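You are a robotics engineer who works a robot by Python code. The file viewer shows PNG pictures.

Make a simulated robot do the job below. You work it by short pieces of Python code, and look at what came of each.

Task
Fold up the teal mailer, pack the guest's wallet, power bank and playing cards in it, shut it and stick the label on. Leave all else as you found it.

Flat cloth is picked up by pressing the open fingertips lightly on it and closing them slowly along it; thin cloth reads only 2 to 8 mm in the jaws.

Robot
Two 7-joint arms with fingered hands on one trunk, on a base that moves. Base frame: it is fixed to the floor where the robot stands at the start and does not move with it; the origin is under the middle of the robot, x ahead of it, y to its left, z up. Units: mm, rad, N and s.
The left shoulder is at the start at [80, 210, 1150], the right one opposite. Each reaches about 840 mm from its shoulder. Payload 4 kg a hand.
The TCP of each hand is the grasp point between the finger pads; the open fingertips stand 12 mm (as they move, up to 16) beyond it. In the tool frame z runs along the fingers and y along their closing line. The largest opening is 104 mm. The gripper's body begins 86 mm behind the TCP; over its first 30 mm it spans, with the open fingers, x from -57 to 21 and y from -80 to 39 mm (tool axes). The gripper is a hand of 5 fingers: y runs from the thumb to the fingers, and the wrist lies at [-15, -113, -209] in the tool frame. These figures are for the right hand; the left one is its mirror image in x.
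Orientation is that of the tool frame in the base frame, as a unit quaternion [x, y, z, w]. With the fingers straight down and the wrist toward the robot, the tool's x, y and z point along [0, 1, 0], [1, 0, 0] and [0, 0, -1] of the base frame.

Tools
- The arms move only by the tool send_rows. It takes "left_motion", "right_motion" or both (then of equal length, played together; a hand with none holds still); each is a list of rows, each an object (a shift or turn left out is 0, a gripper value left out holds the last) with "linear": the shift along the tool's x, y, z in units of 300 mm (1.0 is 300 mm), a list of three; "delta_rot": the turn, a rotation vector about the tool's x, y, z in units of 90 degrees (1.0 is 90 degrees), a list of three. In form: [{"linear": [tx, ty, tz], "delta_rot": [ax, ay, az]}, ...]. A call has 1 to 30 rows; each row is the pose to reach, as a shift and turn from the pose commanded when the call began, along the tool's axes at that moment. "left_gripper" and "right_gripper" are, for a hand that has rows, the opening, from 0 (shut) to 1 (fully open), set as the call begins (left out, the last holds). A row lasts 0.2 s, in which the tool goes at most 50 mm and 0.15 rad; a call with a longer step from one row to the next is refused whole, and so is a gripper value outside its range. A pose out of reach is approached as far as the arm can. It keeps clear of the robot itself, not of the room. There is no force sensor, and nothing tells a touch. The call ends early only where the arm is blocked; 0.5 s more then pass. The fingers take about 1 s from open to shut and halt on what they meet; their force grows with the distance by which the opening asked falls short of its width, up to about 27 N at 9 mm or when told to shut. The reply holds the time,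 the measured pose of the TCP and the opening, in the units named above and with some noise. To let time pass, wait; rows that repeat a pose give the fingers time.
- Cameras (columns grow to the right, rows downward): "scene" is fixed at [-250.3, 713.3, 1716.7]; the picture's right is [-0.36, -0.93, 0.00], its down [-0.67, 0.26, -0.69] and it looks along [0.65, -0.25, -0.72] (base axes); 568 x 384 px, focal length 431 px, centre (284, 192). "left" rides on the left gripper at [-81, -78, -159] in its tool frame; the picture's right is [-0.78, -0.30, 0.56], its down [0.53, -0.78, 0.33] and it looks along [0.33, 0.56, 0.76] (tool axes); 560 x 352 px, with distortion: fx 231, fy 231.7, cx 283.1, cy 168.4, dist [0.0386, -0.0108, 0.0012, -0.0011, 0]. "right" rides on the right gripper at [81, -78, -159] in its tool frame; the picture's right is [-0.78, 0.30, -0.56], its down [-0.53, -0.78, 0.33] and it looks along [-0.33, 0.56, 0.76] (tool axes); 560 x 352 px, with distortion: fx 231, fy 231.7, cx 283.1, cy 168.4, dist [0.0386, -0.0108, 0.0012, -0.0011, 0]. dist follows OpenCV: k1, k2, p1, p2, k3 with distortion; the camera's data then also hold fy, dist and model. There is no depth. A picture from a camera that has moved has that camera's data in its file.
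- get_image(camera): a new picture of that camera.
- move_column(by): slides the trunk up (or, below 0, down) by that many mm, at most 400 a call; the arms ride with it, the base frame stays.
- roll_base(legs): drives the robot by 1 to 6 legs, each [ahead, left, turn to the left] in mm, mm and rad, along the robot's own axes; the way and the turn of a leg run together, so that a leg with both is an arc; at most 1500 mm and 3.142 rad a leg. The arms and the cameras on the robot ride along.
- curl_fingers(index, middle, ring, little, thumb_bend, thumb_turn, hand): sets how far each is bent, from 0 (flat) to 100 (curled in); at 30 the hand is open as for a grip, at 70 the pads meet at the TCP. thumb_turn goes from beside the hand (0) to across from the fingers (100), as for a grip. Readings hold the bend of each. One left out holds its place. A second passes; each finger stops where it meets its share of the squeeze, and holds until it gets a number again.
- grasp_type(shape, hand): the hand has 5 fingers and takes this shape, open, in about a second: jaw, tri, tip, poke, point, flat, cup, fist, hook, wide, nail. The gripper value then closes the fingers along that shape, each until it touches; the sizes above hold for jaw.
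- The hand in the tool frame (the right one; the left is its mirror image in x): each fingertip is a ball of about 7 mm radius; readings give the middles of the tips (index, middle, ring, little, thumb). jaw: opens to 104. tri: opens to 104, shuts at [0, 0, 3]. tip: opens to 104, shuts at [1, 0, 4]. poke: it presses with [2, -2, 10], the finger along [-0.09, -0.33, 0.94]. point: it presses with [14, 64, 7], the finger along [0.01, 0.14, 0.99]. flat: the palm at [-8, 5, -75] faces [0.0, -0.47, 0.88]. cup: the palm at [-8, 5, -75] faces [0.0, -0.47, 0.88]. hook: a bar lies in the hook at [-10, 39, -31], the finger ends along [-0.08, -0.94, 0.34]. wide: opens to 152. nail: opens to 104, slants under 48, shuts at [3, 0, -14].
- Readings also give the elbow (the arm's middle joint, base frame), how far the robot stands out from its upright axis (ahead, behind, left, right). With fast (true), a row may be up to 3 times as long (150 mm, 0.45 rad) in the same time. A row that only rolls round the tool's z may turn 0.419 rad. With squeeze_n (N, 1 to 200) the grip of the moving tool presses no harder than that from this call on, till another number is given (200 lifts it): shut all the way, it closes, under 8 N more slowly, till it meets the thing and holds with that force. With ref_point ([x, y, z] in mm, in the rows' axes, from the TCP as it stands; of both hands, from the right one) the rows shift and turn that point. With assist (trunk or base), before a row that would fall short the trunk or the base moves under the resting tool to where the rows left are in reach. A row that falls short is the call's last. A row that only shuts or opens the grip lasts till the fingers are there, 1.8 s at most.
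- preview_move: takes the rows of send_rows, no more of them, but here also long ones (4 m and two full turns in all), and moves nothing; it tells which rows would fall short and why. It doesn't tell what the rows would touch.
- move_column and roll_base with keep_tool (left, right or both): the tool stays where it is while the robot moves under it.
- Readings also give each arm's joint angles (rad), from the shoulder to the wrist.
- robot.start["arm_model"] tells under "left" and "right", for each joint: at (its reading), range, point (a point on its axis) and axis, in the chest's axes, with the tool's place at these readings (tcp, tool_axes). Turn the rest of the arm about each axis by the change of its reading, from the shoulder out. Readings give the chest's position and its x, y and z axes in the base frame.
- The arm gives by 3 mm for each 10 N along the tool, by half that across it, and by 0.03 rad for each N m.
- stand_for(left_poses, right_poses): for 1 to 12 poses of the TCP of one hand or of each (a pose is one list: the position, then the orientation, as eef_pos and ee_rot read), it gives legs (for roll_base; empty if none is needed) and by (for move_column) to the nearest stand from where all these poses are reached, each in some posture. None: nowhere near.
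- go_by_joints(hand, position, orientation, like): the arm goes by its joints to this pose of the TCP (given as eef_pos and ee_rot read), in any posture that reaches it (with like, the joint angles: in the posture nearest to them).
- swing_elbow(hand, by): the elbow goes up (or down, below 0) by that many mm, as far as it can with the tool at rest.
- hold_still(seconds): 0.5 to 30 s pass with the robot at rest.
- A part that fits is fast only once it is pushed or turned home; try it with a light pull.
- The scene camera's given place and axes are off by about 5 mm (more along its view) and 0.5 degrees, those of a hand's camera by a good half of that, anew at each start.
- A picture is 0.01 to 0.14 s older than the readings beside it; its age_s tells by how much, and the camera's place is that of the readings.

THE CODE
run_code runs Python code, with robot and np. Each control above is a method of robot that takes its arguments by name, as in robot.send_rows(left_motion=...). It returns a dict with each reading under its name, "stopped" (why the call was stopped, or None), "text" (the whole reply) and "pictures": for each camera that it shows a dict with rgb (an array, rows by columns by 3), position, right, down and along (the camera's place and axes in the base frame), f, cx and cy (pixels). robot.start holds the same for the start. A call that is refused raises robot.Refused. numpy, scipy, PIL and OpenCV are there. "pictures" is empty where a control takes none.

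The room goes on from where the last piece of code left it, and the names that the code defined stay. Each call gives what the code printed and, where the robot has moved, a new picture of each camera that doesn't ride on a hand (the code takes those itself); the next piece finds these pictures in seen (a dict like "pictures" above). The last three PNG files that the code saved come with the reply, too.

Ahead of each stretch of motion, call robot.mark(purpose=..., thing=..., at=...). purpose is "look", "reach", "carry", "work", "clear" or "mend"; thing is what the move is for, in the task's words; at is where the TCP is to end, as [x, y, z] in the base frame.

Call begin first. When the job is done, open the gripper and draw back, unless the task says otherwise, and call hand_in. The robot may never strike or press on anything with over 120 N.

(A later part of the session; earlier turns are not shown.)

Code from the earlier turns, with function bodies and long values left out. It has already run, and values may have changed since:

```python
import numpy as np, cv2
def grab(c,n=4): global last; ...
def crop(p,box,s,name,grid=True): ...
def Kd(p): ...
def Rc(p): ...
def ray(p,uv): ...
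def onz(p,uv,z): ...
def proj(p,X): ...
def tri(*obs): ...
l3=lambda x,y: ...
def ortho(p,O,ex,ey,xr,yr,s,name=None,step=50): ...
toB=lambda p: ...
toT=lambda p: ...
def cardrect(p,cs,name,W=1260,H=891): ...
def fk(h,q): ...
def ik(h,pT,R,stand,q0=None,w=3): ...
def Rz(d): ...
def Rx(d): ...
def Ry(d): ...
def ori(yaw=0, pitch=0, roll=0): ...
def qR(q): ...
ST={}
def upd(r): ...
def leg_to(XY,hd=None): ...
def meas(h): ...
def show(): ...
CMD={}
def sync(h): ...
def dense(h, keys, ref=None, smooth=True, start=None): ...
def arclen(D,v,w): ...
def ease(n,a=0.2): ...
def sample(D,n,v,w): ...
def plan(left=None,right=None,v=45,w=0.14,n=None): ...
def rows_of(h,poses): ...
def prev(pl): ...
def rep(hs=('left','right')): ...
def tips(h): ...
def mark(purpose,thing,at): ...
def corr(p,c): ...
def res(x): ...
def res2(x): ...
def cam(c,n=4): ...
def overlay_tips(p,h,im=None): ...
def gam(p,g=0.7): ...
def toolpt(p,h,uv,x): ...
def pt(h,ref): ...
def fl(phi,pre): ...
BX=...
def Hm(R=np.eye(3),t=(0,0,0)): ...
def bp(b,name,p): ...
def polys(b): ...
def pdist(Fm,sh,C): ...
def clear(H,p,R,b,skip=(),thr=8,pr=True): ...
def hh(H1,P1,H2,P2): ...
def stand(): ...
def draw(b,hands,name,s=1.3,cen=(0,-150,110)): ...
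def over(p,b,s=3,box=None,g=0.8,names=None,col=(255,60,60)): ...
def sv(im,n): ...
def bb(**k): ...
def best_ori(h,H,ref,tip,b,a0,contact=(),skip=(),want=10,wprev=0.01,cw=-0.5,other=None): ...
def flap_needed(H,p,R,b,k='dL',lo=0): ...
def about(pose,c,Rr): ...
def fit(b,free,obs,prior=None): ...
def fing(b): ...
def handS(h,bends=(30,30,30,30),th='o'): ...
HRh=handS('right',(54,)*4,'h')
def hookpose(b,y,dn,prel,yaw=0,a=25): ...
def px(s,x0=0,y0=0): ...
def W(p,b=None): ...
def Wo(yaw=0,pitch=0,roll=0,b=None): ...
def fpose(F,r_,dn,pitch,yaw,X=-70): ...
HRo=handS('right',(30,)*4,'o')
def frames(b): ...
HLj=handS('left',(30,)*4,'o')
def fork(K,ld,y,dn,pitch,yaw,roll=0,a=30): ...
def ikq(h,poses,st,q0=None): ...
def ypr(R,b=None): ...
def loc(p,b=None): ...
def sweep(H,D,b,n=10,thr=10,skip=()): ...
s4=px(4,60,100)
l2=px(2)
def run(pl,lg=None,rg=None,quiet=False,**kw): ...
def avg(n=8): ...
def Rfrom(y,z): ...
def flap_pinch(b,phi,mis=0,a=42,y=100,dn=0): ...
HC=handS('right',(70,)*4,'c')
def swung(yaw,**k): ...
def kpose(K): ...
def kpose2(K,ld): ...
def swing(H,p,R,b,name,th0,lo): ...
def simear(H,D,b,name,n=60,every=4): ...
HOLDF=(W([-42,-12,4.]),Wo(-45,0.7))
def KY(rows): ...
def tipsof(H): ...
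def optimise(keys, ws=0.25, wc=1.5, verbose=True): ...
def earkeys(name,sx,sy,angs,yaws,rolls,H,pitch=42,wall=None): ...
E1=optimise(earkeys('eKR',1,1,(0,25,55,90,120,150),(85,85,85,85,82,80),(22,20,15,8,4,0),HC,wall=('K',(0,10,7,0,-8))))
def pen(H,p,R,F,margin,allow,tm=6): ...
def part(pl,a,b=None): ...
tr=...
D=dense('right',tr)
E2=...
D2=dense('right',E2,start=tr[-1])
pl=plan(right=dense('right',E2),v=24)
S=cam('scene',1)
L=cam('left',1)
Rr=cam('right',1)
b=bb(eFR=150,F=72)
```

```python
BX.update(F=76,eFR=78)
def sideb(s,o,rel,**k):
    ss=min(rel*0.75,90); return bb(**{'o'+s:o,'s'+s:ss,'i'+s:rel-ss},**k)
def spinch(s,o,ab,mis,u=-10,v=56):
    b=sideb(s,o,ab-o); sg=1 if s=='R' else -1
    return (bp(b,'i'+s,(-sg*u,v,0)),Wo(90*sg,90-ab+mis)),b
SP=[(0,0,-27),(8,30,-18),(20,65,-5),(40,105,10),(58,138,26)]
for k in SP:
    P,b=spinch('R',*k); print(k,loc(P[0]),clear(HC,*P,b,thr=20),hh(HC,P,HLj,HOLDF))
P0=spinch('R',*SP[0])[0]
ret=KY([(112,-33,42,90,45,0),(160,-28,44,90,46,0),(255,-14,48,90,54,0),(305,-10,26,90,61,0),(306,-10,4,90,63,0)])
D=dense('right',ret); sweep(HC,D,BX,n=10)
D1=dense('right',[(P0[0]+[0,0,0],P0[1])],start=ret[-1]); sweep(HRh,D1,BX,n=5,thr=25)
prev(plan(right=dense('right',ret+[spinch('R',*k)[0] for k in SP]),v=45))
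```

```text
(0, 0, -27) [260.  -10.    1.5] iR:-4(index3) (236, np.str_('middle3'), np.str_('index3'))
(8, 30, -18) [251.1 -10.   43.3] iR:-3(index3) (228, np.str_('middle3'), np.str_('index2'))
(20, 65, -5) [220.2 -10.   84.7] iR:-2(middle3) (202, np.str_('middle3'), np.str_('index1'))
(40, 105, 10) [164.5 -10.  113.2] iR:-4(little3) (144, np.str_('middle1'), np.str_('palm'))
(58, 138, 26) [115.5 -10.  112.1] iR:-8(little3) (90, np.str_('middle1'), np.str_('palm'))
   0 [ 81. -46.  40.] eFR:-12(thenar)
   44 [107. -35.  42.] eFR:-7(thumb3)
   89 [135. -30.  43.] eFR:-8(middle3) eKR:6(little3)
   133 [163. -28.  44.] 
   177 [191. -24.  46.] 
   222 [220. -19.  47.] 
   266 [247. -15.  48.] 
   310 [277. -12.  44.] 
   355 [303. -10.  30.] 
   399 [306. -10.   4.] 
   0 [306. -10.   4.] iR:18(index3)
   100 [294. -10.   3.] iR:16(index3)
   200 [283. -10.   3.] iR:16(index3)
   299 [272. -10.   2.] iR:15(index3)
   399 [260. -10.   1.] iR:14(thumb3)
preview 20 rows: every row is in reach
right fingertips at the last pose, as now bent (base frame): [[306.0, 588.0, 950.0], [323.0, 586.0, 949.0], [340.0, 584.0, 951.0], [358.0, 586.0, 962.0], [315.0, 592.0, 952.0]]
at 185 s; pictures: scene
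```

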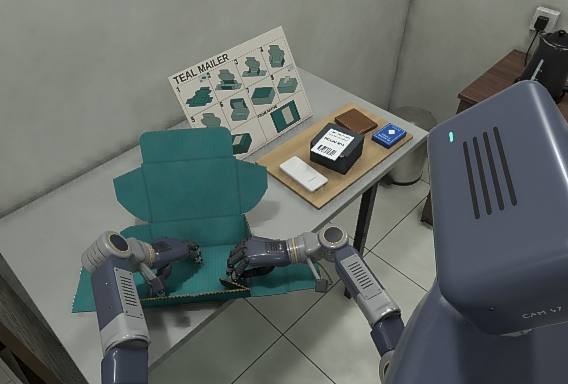

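```python
SP=[(0,0,-25),(8,30,-17),(20,65,-6),(38,100,5),(55,130,14)]
P0=spinch('R',*SP[0])[0]
ret=KY([(112,-33,42,90,45,0),(160,-28,45,90,46,0),(250,-14,52,90,54,0),(305,-10,34,90,62,0),(308,-10,6,90,65,0)])+[(W([290,-10,0]),P0[1]),(W([260,-10,0.]),P0[1])]
D=dense('right',ret); sweep(HRh,(D[0][90:],D[1][90:]),BX,n=14,thr=10)
pl=plan(right=D,v=42)
k=next(i for i,(p,R) in enumerate(pl['right']) if loc(p)[0]>150)+1
mark('reach','teal mailer',P0[0])
run(part(pl,0,k),quiet=True); run(part(pl,k),rg=0.45)
S=cam('scene',2); L=cam('left',2); Rr=cam('right',2)
sv(over(S,BX,4,(60,100,360,384)),'a.png')
sv(over(L,BX,2),'b.png')
sv(over(Rr,BX,2),'c.png')
```

```text
0 [148. -29.  44.] eFR:-7(index3) eKR:10(little3)
   24 [166. -27.  45.] eFR:6(middle3)
   48 [184. -24.  47.] 
   71 [202. -21.  49.] 
   95 [220. -18.  51.] 
   119 [239. -15.  52.] 
   143 [257. -13.  52.] 
   166 [278. -12.  48.] 
   190 [297. -10.  41.] 
   214 [306. -10.  31.] 
   238 [308. -10.  10.] 
   261 [298. -10.   1.] 
   285 [279. -10.   0.] 
   309 [260. -10.   0.] 
right at [ 172.  -281.1   -0.7] err [-0.5 -0.8 -0.7] rot err deg [ 0.1 -0.1 -0.2] w 45.4 elb [ 153.1 -620.8   68.7] q [1.41, -0.19, -0.57, 1.39, 1.62, -1.74, -1.89]
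at 193 s; pictures: scene, a.png, b.png, c.png
```

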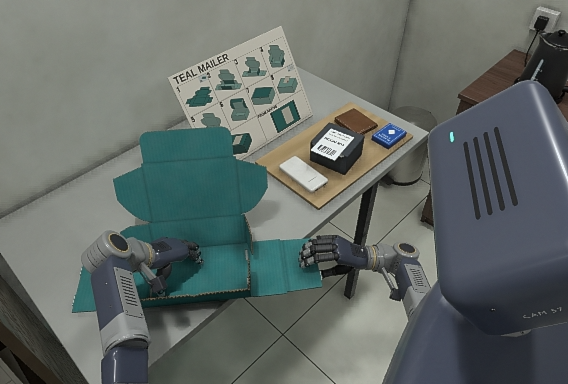

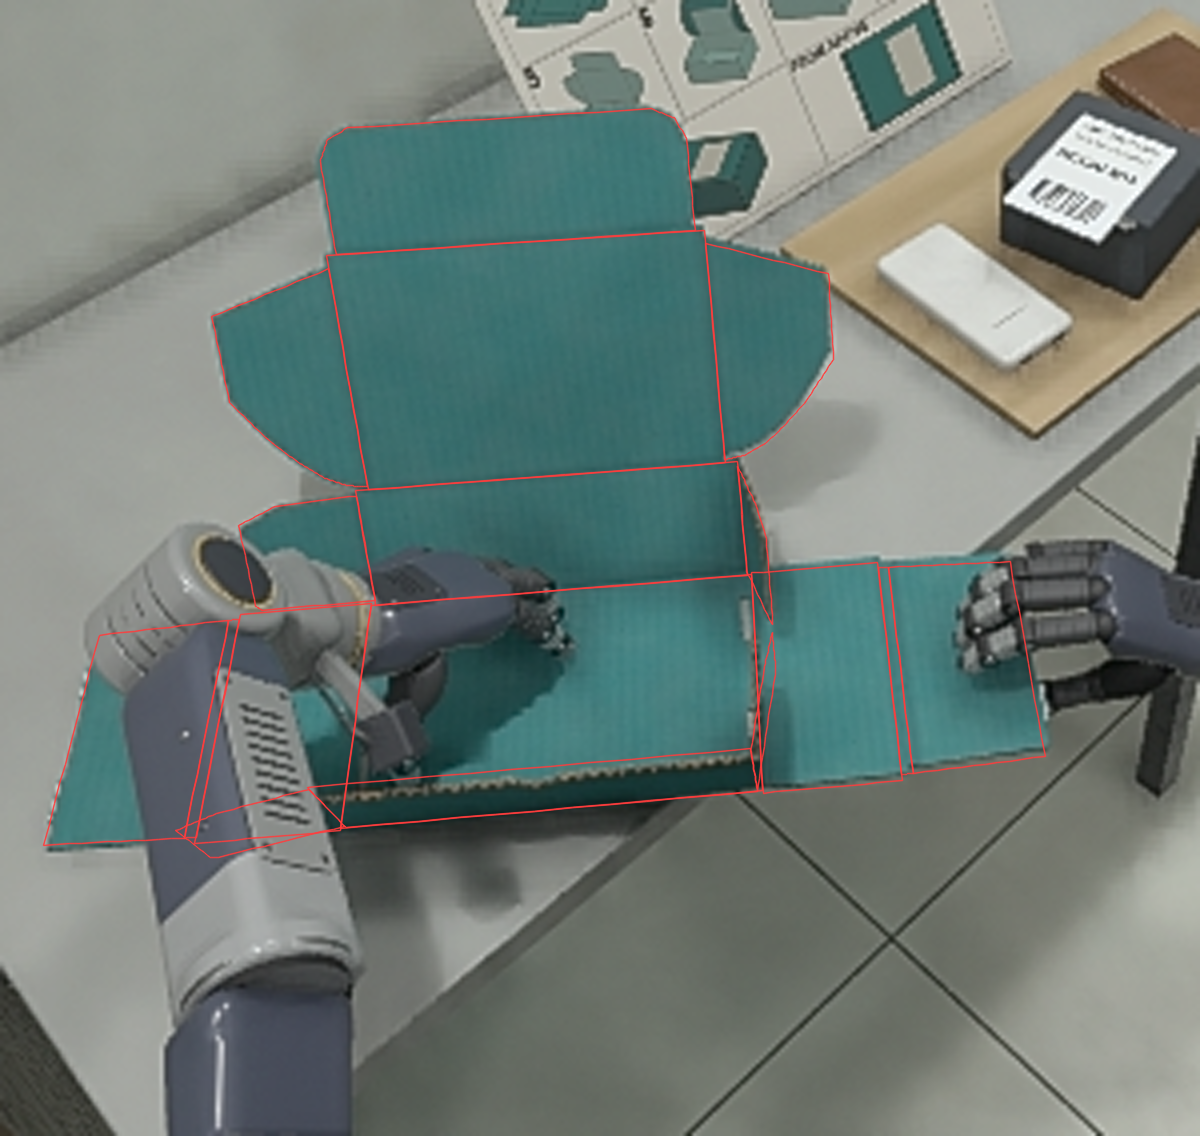

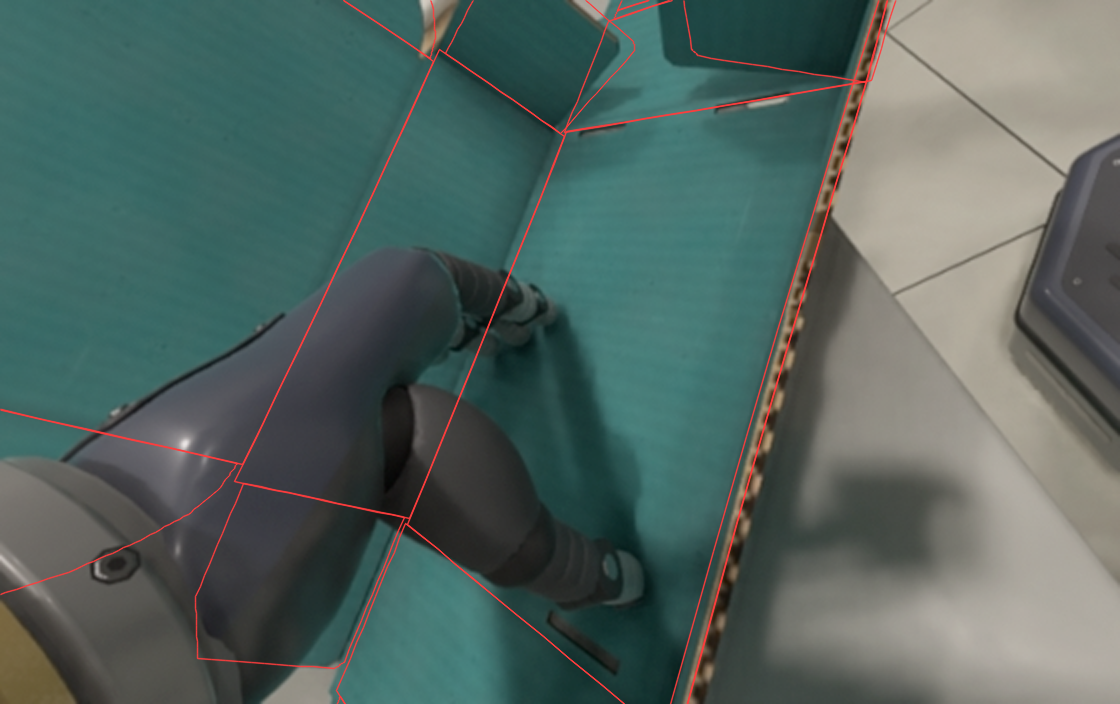

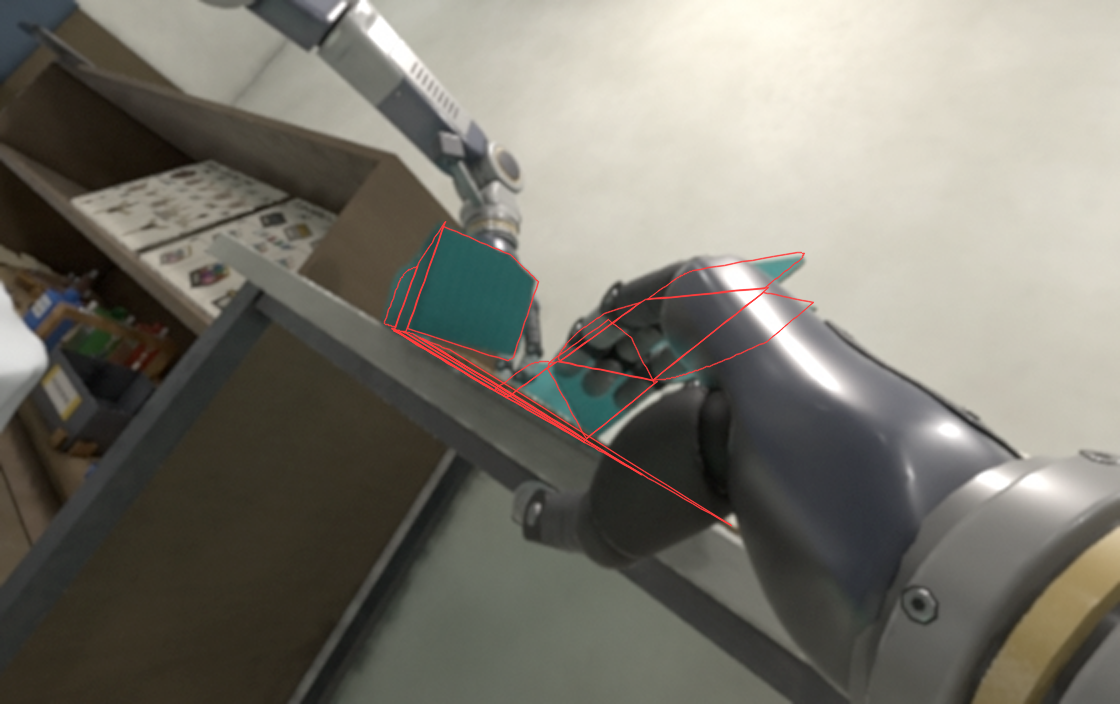

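```python
obs=[(S,'floor',(112,41),s4(746,619)),(S,'iR',(70.5,77),s4(1046,752)),(S,'iL',(-70.5,77),s4(46,850)),(S,'oR',(-78,79.5),s4(878,557)),
(S,'lid',(-107.5,149),s4(329,256)),(S,'lid',(107.5,149),s4(705,230)),(S,'dL',(-70,117),s4(213,316)),(S,'F',(-115,79),s4(752,758)),
(L,'floor',(-112,-41),l2(583,642)),(L,'floor',(112,41),l2(603,129)),(L,'floor',(112,-41),l2(753,102)),(L,'eFR',(-71,4),l2(665,63)),(L,'eKR',(71,4),l2(620,42)),(Rr,'eFR',(-72,62),l2(540,284))]
b=fit(BX,['x','y','yaw','K','F','eFR','eKR'],obs); BX.update(b)
keys=[spinch('R',*k)[0] for k in SP]
print(loc(CMD['right'][0]))
mark('work','teal mailer',keys[-1][0])
run({'right':[(CMD['right'][0]+[0,0,1.5],CMD['right'][1])]*1},rg=0.0)
run({'right':[CMD['right']]*2}) if ST['right_width']>8 else None
pl=plan(right=dense('right',keys[1:]),v=22); prev(pl)
if ST['right_width']<8: run(pl)
S=cam('scene',1); L=cam('left',1); Rr=cam('right',1)
b=spinch('R',*SP[-1])[1]
sv(over(S,b,4,(60,100,360,384)),'a.png')
sv(over(L,b,2),'b.png')
sv(over(Rr,b,2),'c.png')
```

```text
{'x': -16.6, 'y': -103.6, 'yaw': -39.2, 'K': 64.7, 'F': 72.4, 'eFR': 86.3, 'eKR': 76.9} rms 1.33
[258.2 -17.6   0. ]
right at [ 172.1 -280.7    0.9] err [-0.5 -0.4 -0.6] rot err deg [ 0.1 -0.1 -0.2] w 33.8 elb [ 153.1 -620.8   68.7] q [1.41, -0.19, -0.57, 1.39, 1.62, -1.74, -1.89]
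right at [ 172.3 -280.2    1.8] err [-0.3  0.1  0.3] rot err deg [ 0.3 -0.1 -0.1] w 1.0 elb [ 153.1 -620.8   68.7] q [1.41, -0.19, -0.57, 1.39, 1.63, -1.74, -1.89]
preview 13 rows: every row is in reach
right fingertips at the last pose, as now bent (base frame): [[312.0, 583.0, 949.0], [328.0, 578.0, 949.0], [345.0, 574.0, 952.0], [360.0, 574.0, 965.0], [314.0, 569.0, 957.0]]
right at [  72.5 -189.2  118.5] err [-1.7  1.2  2.9] rot err deg [-0.  -0.5  0.6] w 0.2 elb [ 299.7 -347.1  216.3] q [0.24, 1.11, -0.95, 1.4, 0.94, -1.84, -0.03]
at 201 s; pictures: scene, a.png, b.png, c.png
```

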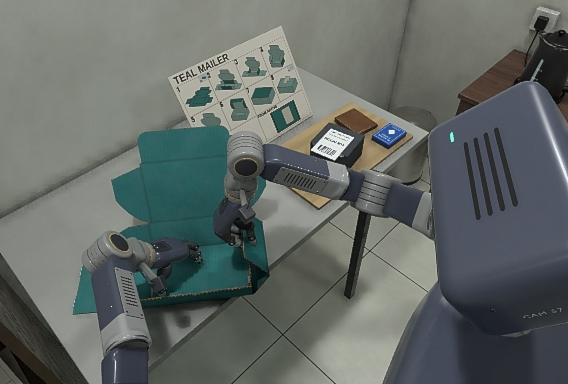

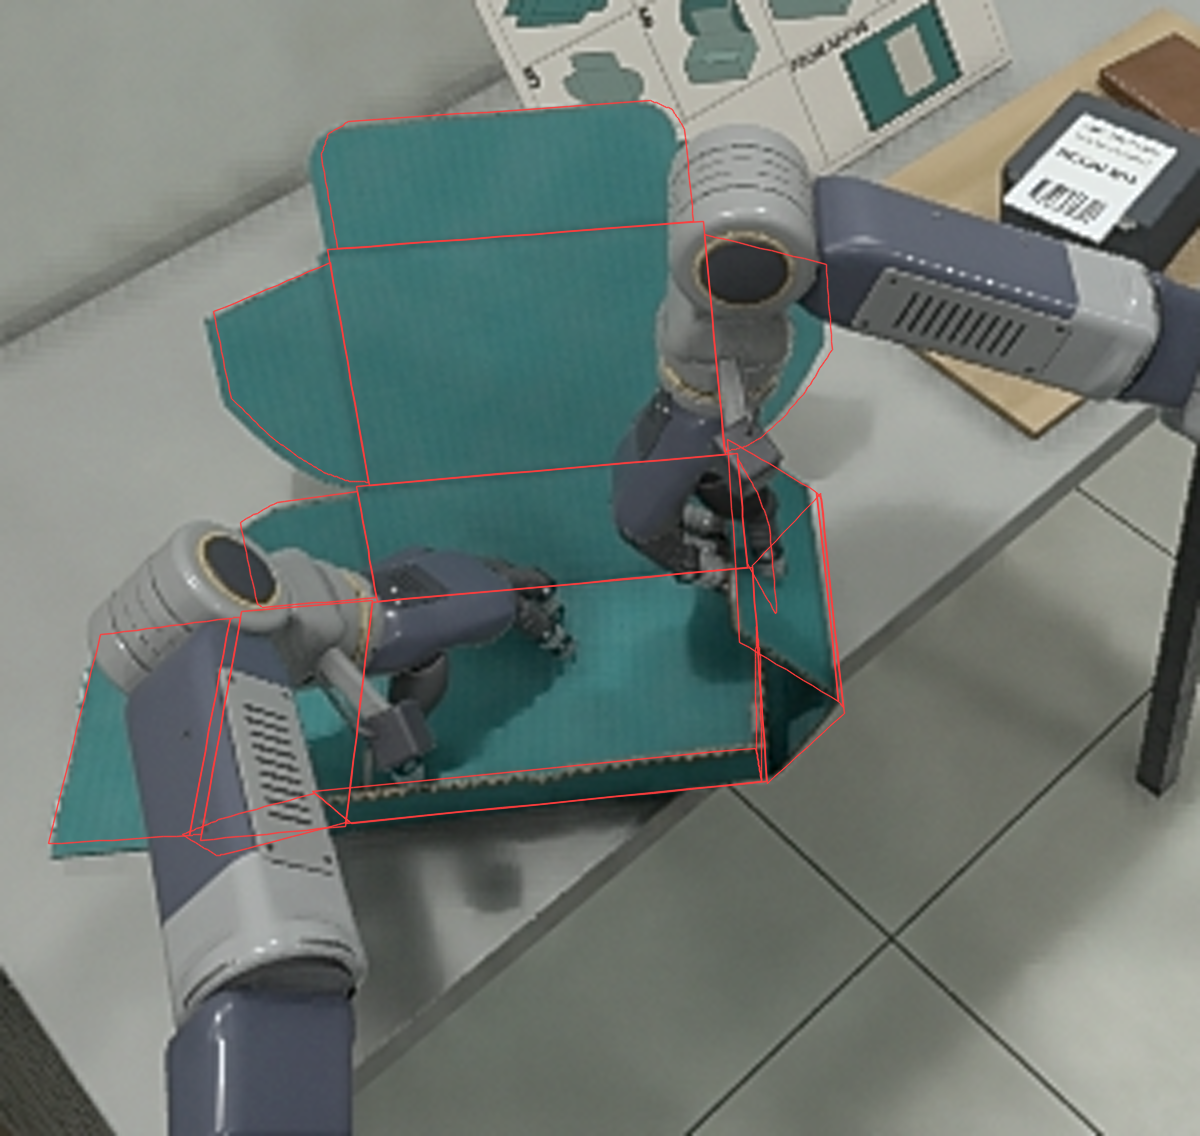

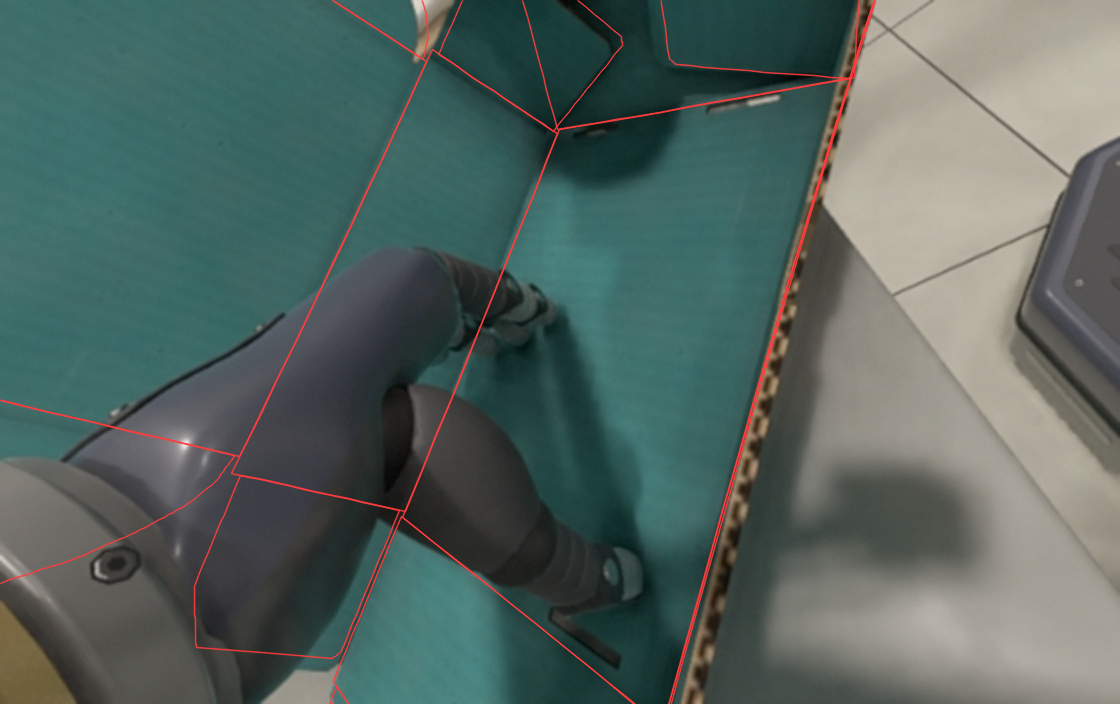

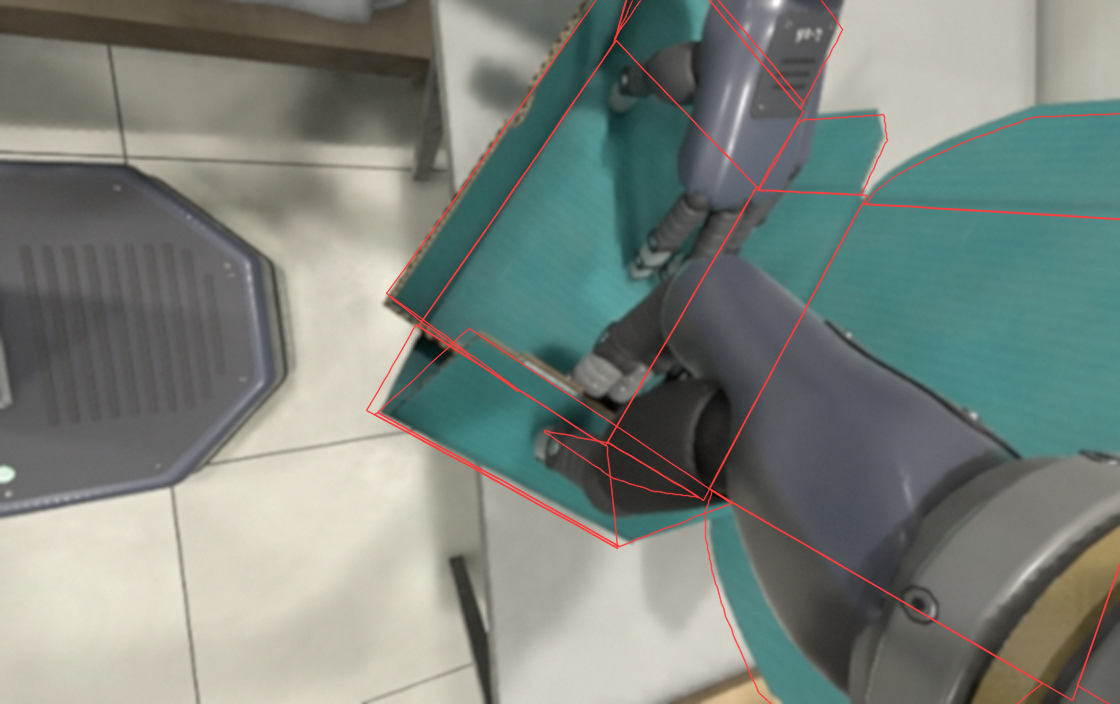

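```python
BX.update(x=BX['x']-4,y=BX['y']-0.5,yaw=-39.5)
rest=sideb('R',32,40)
ks=KY([(118,-10,130,90,-22,0),(140,-10,166,90,-8,0),(215,-10,168,90,16,0),(285,-10,118,90,36,0)])
D=dense('right',ks); sweep(HRo,D,rest,n=12,thr=12)
print([hh(HRo,(D[0][i],D[1][i]),HLj,HOLDF)[0] for i in (0,30,60,100)])
pl=plan(right=D,v=40); prev(pl)
```

```text
0 [128.  -6. 116.] 
   36 [118. -10. 135.] 
   73 [126. -10. 154.] 
   109 [138. -10. 165.] 
   145 [151. -10. 167.] 
   181 [167. -10. 167.] 
   218 [187. -10. 168.] 
   254 [206. -10. 168.] 
   290 [225. -10. 166.] 
   326 [244. -10. 156.] 
   363 [265. -10. 138.] 
   399 [285. -10. 118.] 
[71, 65, 77, 98]
preview 9 rows: every row is in reach
right fingertips at the last pose, as now bent (base frame): [[268.0, 432.0, 959.0], [282.0, 428.0, 960.0], [299.0, 422.0, 962.0], [312.0, 412.0, 972.0], [270.0, 421.0, 952.0]]
at 203 s; pictures: scene
```

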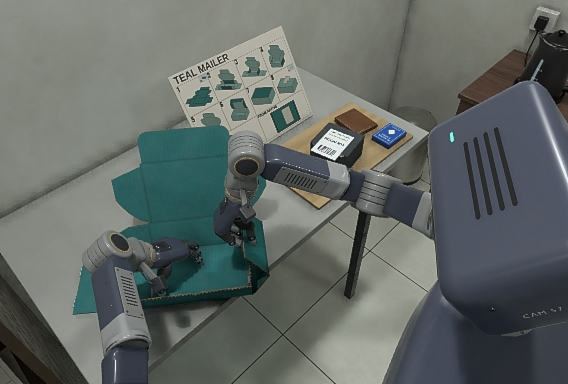

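```python
ks=KY([(129,-8,130,90,-23,0),(148,-10,166,90,-8,0),(215,-10,168,90,16,0),(285,-10,120,90,36,0)])
mark('reach','teal mailer',ks[-1][0])
run(plan(right=dense('right',ks),v=36),rg=1.0)
S=cam('scene',3); L=cam('left',2); Rr=cam('right',2)
rest=sideb('R',32,40)
sv(over(S,rest,6,(180,160,360,330)),'a.png')
sv(over(L,rest,2),'b.png')
sv(over(Rr,rest,2),'c.png')
```

```text
right at [ 191.  -291.5  120.3] err [-2.   1.6  0.3] rot err deg [ 0.5  0.2 -0.2] w 94.2 elb [ 203.7 -615.8   60. ] q [1.24, -0.02, -0.55, 2.09, 1.3, -1.7, -1.09]
at 210 s; pictures: scene, a.png, b.png, c.png
```

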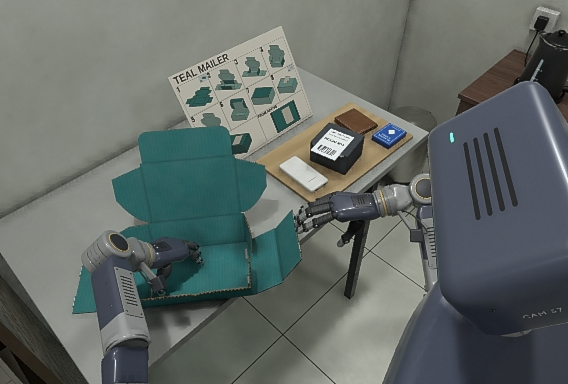

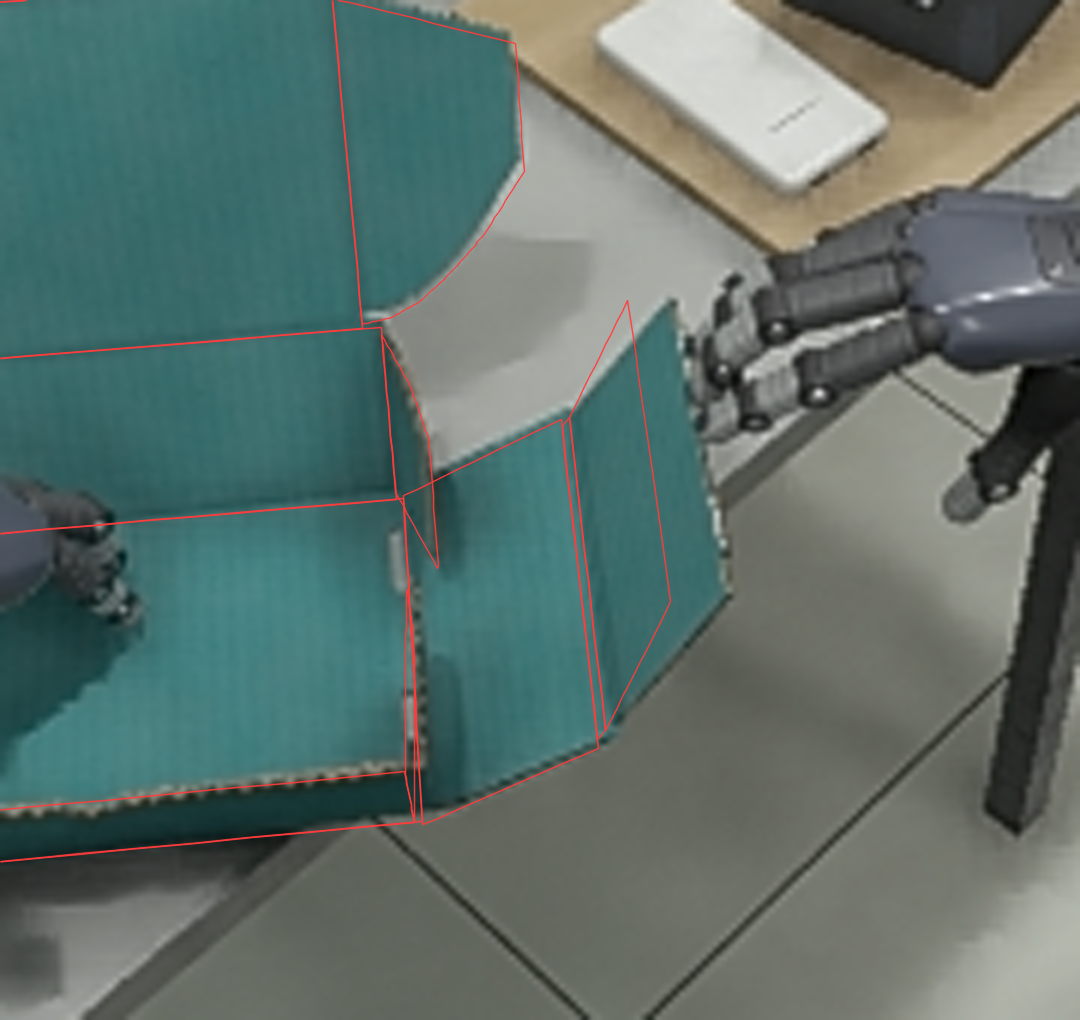

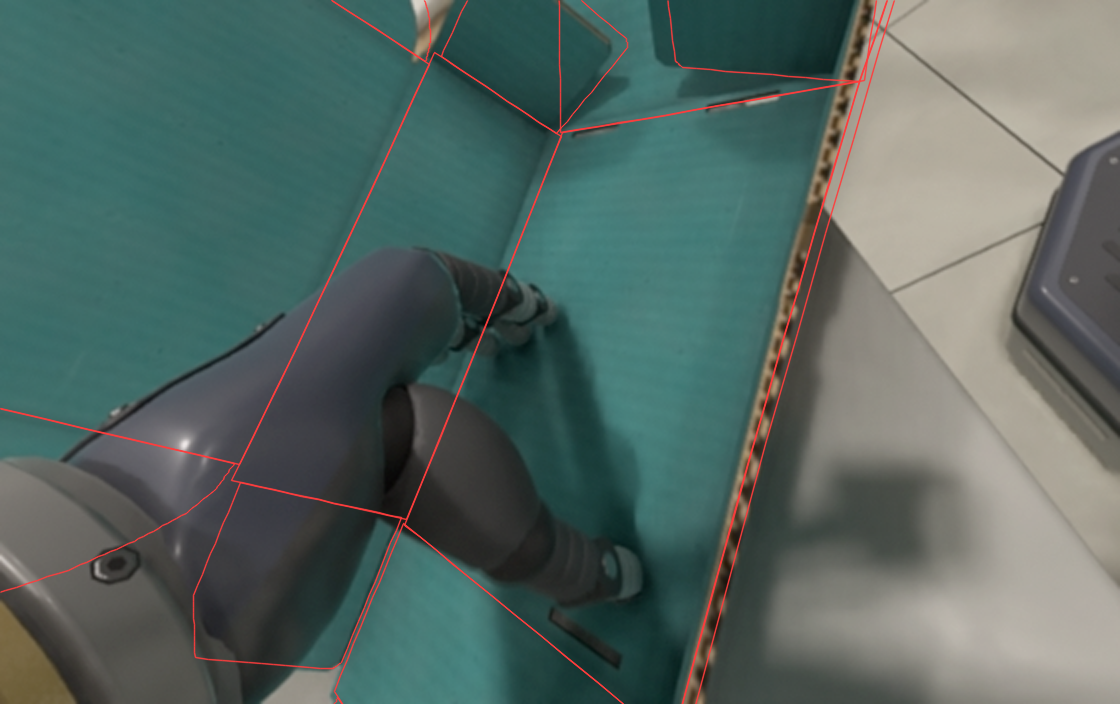

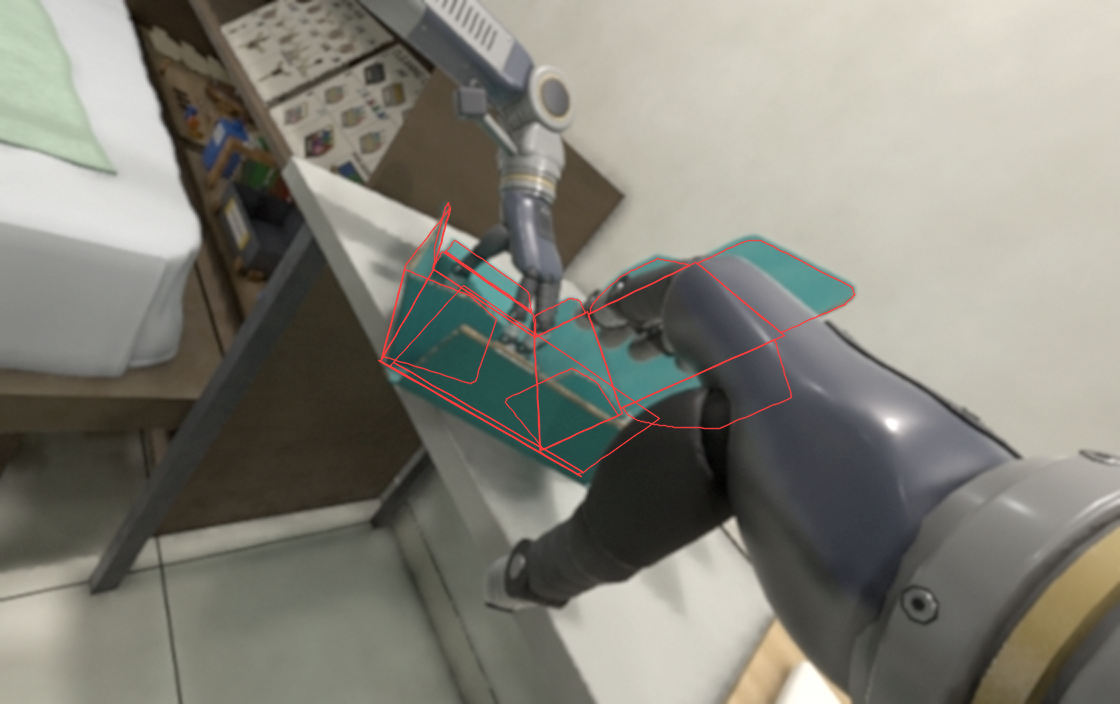

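```python
s6=px(6,180,160)
obs=[(S,'floor',(112,41),s6(398,560)),(S,'floor',(112,-41),s6(410,716)),(S,'iR',(70.5,77),s6(731,597)),(S,'iR',(-70.5,77),s6(674,298)),(S,'oR',(-78,79.5),s6(566,408)),(S,'oR',(78,79.5),s6(603,742)),
(S,'F',(-115,79),s6(424,766)),(S,'dR',(70,117),s6(511,35)),(S,'K',(107.5,79),s6(362,322)),
(L,'floor',(-112,-41),l2(585,637)),(L,'floor',(112,41),l2(595,131)),(L,'floor',(112,-41),l2(743,101)),(L,'eFR',(-71,4),l2(657,63)),(L,'eKR',(71,4),l2(611,46)),(Rr,'iR',(70.5,77),l2(463,325)),(Rr,'oR',(-78,79.5),l2(588,486))]
b=fit(rest,['x','y','yaw','K','F','eFR','eKR','oR','sR'],obs); BX.update(b); print(b['iR'])
sv(over(S,b,6,(180,160,360,330)),'a.png'); sv(over(L,b,2),'b.png'); sv(over(Rr,b,4,(170,110,370,270)),'c.png')
print(loc(tips('right')),loc(tips('left')))
```

```text
{'x': -15.7, 'y': -102.4, 'yaw': -38.3, 'K': 63.2, 'F': 68.0, 'eFR': 90.9, 'eKR': 80.3, 'oR': 29.9, 'sR': 20.1} rms 0.87
10.0
[[230.2 -25.2 152.9]
 [230.2  -8.  152.5]
 [231.6   8.  156. ]
 [246.5  21.7 168.6]
 [326.3 -21.7  84.3]] [[  2.1  21.9   9.9]
 [-10.2  33.5   8.9]
 [-20.4  47.   12.3]
 [-33.2  56.2  33.3]
 [-85.3 -52.4   8. ]]
at 210 s; pictures: a.png, b.png, c.png
```

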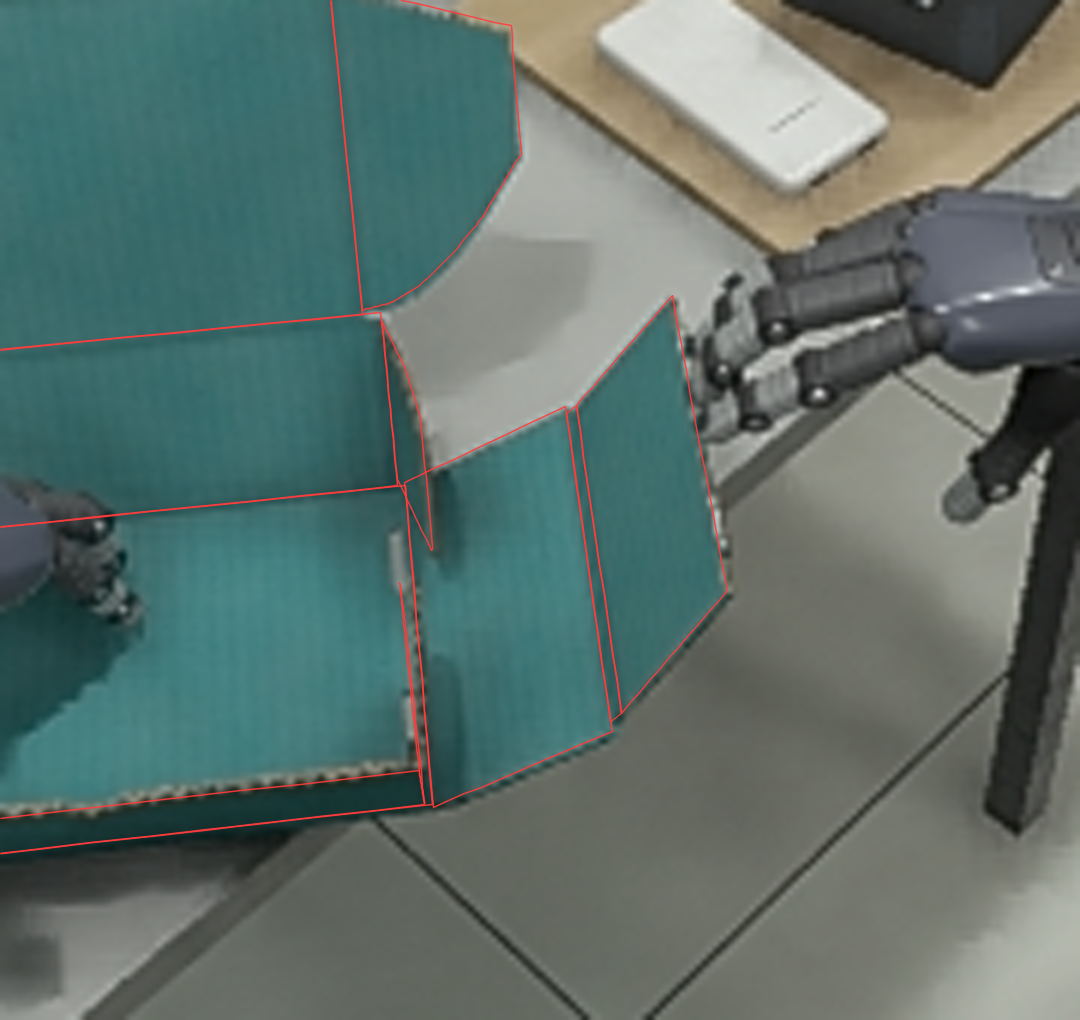

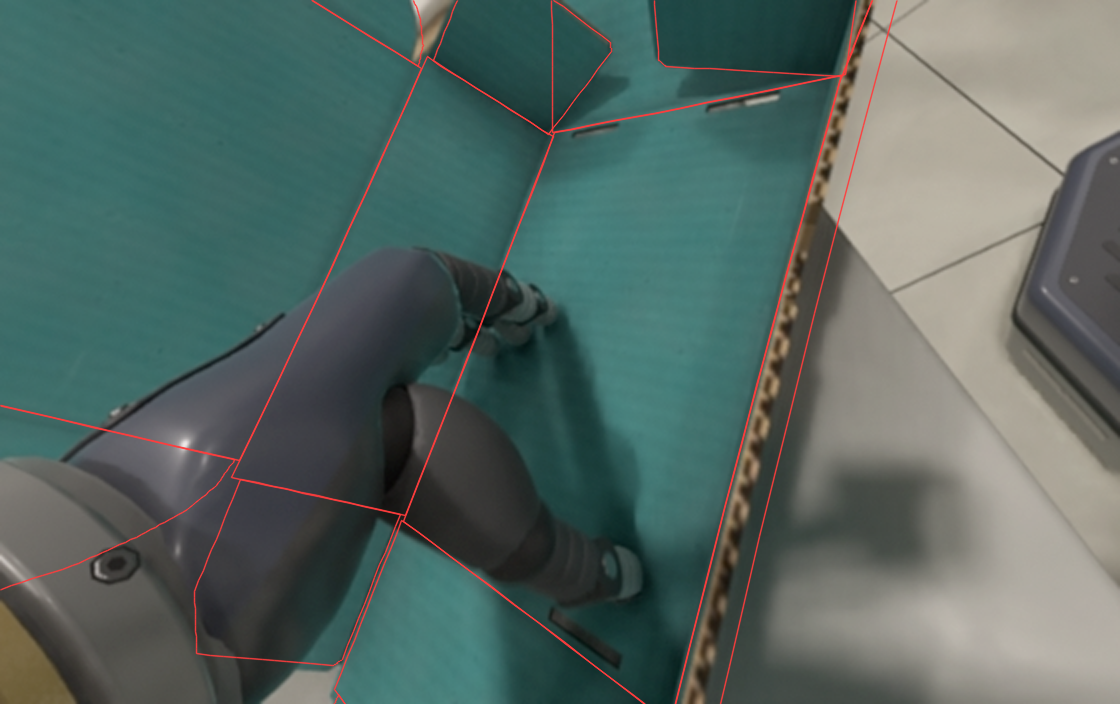

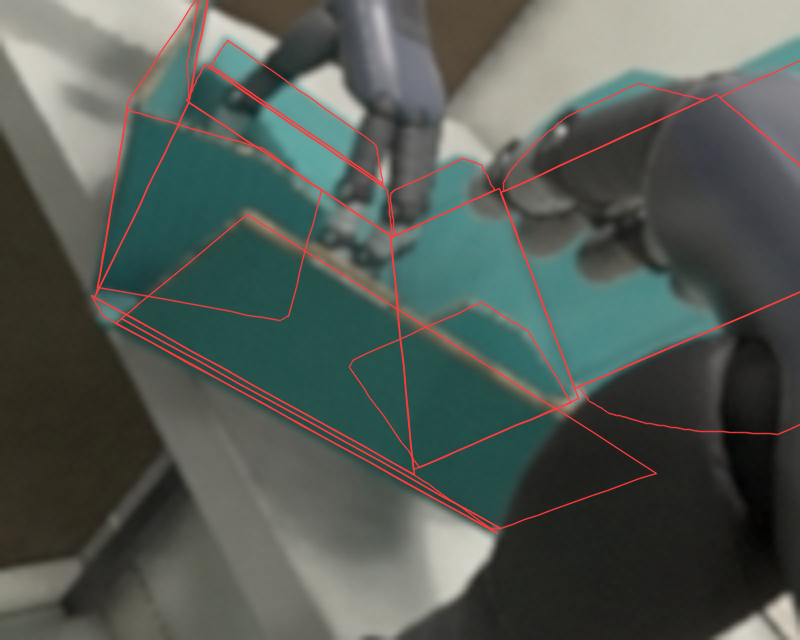

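```python
BX.update(x=-18.5,y=-103.5,yaw=-39.0,F=70,K=64,eFR=88,eKR=79)
HCL=handS('left',(70,)*4,'c'); HLh=handS('left',(50,)*4,'h')
def fpinch(b,mis=-8,x=55,y=58): return bp(b,'F',(-x,y,0)),Wo(0,90-b['F']+mis,0,b=b)
PF=fpinch(BX)
WAIT=(np.array([-250,-235,150.]),ori(-62,25,-15))
DL=dense('left',[(W([-44,-12,50]),Wo(-45,1)),(W([-75,-40,128]),Wo(-42,5)),(np.array([-190,-170,150.]),ori(-72,15,-8)),WAIT])
DR=dense('right',[(W([270,-50,165]),Wo(72,30)),(W([150,-100,150]),Wo(30,18)),(W([62,-104,108]),Wo(3,12)),PF])
sweep(HLj,DL,BX,n=9,thr=12); sweep(HRo,DR,BX,n=10,thr=12)
pl=plan(left=DL,right=DR); print([hh(HLj,a,HRo,c)[0] for a,c in zip(pl['left'],pl['right'])]); prev(pl)
TB_=dict(x=50,y=-105,yaw=39,F=84)
def between(t): return bb(**{k:BX[k]+(v-BX[k])*t for k,v in TB_.items()})
for t in np.linspace(0,1,6):
    b=between(t); print(round(t,1),clear(HLj,*WAIT,b,thr=40),hh(HLj,WAIT,HC,fpinch(b))[0],clear(HC,*fpinch(b),b,thr=12))
prev(plan(right=dense('right',[(W([150,-100,150]),Wo(30,18)),PF]+[fpinch(between(t)) for t in np.linspace(0,1,6)[1:]]),v=60))
```

```text
0 [-42. -14.   4.] floor:-9(thumb3) F:11(thumb3) table:-7(thumb3)
   50 [-44. -12.  47.] 
   100 [-54. -20.  92.] 
   150 [-73. -38. 126.] 
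   200 [-85. -67. 139.] 
   249 [ -89. -114.  147.] 
   299 [ -92. -162.  150.] 
   349 [ -95. -205.  150.] 
   399 [ -97. -248.  150.] 
   0 [284. -14. 120.] 
   44 [279. -38. 155.] 
   89 [263. -55. 165.] 
   133 [237. -70. 163.] 
   177 [204. -83. 159.] 
   222 [169. -94. 154.] 
   266 [ 135. -103.  147.] 
   310 [  93. -108.  133.] 
   355 [  63. -105.  110.] 
   399 [ 55. -96.  56.] eFR:10(little3)
[241, 238, 231, 220, 208, 200, 187, 169, 155, 144, 121, 81, 48, 32, 23]
preview 15 rows: right hand would fall short: row 4, 5, 6, 7, 8, 9, 10, 11, 12, 13, 14, 15 (row 4: the arm would meet the robot's body; short by 6.0 mm and 0.052 rad; another posture of the arm reaches the last pose; with assist the robot looks for a place from which the rows are in reach)
left fingertips at the last pose, as now bent (base frame): [[185.0, 818.0, 1015.0], [197.0, 830.0, 1010.0], [207.0, 845.0, 1009.0], [209.0, 866.0, 1022.0], [99.0, 877.0, 968.0]]
right fingertips at the last pose, as now bent (base frame): [[308.0, 658.0, 906.0], [304.0, 641.0, 905.0], [300.0, 625.0, 909.0], [289.0, 613.0, 926.0], [195.0, 681.0, 883.0]]
0.0  23 F:-2(middle3) eFR:8(little3)
0.2  87 F:-2(middle3) eFR:8(little3)
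0.4  149 F:-2(middle3) eFR:8(little3)
0.6  207 F:-2(index3) eFR:8(little3)
0.8  260 F:-2(index3) eFR:8(little3)
1.0  307 F:-2(index3) eFR:8(little3)
preview 25 rows: every row is in reach
right fingertips at the last pose, as now bent (base frame): [[417.0, 589.0, 895.0], [432.0, 581.0, 894.0], [448.0, 575.0, 898.0], [459.0, 565.0, 916.0], [369.0, 481.0, 901.0]]
at 212 s; pictures: scene
```

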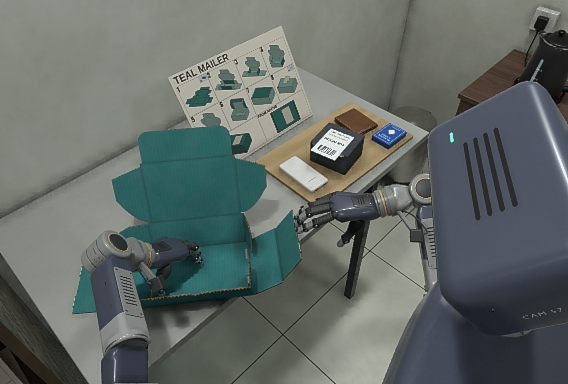

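```python
WAIT=(np.array([-280,-215,150.]),ori(-58,25,-15))
DL=dense('left',[(W([-44,-12,50]),Wo(-45,1)),(W([-78,-36,128]),Wo(-42,5)),(np.array([-200,-150,150.]),ori(-70,15,-8)),WAIT])
DR=dense('right',[(W([252,-16,168]),Wo(80,24)),(W([150,-65,160]),Wo(42,12)),(W([64,-102,110]),Wo(4,11)),PF])
sweep(HRo,DR,BX,n=14,thr=12)
pl=plan(left=DL,right=DR); print([hh(HLj,a,HRo,c)[0] for a,c in zip(pl['left'],pl['right'])]); prev(pl)
print([clear(HLj,*WAIT,between(t),thr=40) for t in (0,.5,.8,1)])
```

```text
0 [284. -14. 120.] 
   31 [267. -14. 153.] 
   61 [251. -16. 168.] 
   92 [232. -23. 168.] 
   123 [211. -33. 166.] 
   153 [190. -45. 165.] 
   184 [168. -56. 162.] 
   215 [148. -66. 160.] 
   246 [127. -76. 155.] 
   276 [106. -87. 148.] 
   307 [ 86. -97. 136.] 
   338 [  71. -102.  122.] 
   368 [  62. -101.  102.] 
   399 [ 55. -96.  56.] eFR:10(little3)
[233, 220, 200, 183, 170, 165, 159, 152, 148, 147, 136, 107, 82, 67, 59]
preview 15 rows: every row is in reach
left fingertips at the last pose, as now bent (base frame): [[194.0, 857.0, 1014.0], [204.0, 870.0, 1010.0], [213.0, 885.0, 1009.0], [214.0, 906.0, 1021.0], [103.0, 909.0, 968.0]]
right fingertips at the last pose, as now bent (base frame): [[308.0, 658.0, 906.0], [304.0, 641.0, 905.0], [300.0, 625.0, 909.0], [289.0, 613.0, 926.0], [195.0, 681.0, 883.0]]
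['', '', '', '']
at 215 s; pictures: scene
```

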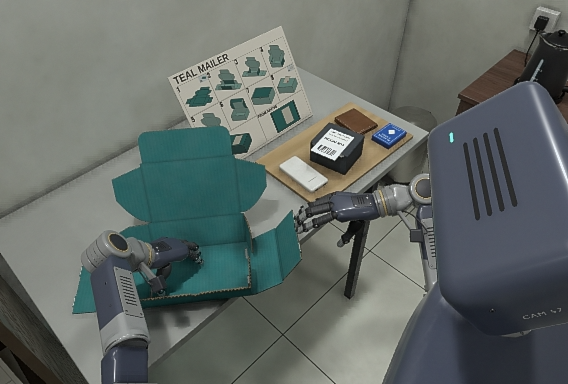

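```python
mark('reach','teal mailer',PF[0])
run(pl,rg=0.5)
S=cam('scene',2); Rr=cam('right',2)
sv(over(S,BX,4,(60,100,360,384)),'a.png')
sv(over(Rr,BX,2),'c.png')
```

```text
left at [-279.1 -214.   151. ] err [0.9 1.  1. ] rot err deg [ 0.1 -0.3  0. ] w 102.1 elb [-405.7 -536.1  152.5] q [1.2, 0.85, -0.83, 1.41, 1.74, -1.63, -0.85]
right at [ -34.3 -212.7   56.5] err [2.1 0.2 0.5] rot err deg [-0.   0.2  0.2] w 51.0 elb [ 111.  -486.7  104. ] q [-0.81, 0.62, -0.17, 1.36, -0.81, -1.9, 1.33]
at 220 s; pictures: scene, a.png, c.png
```

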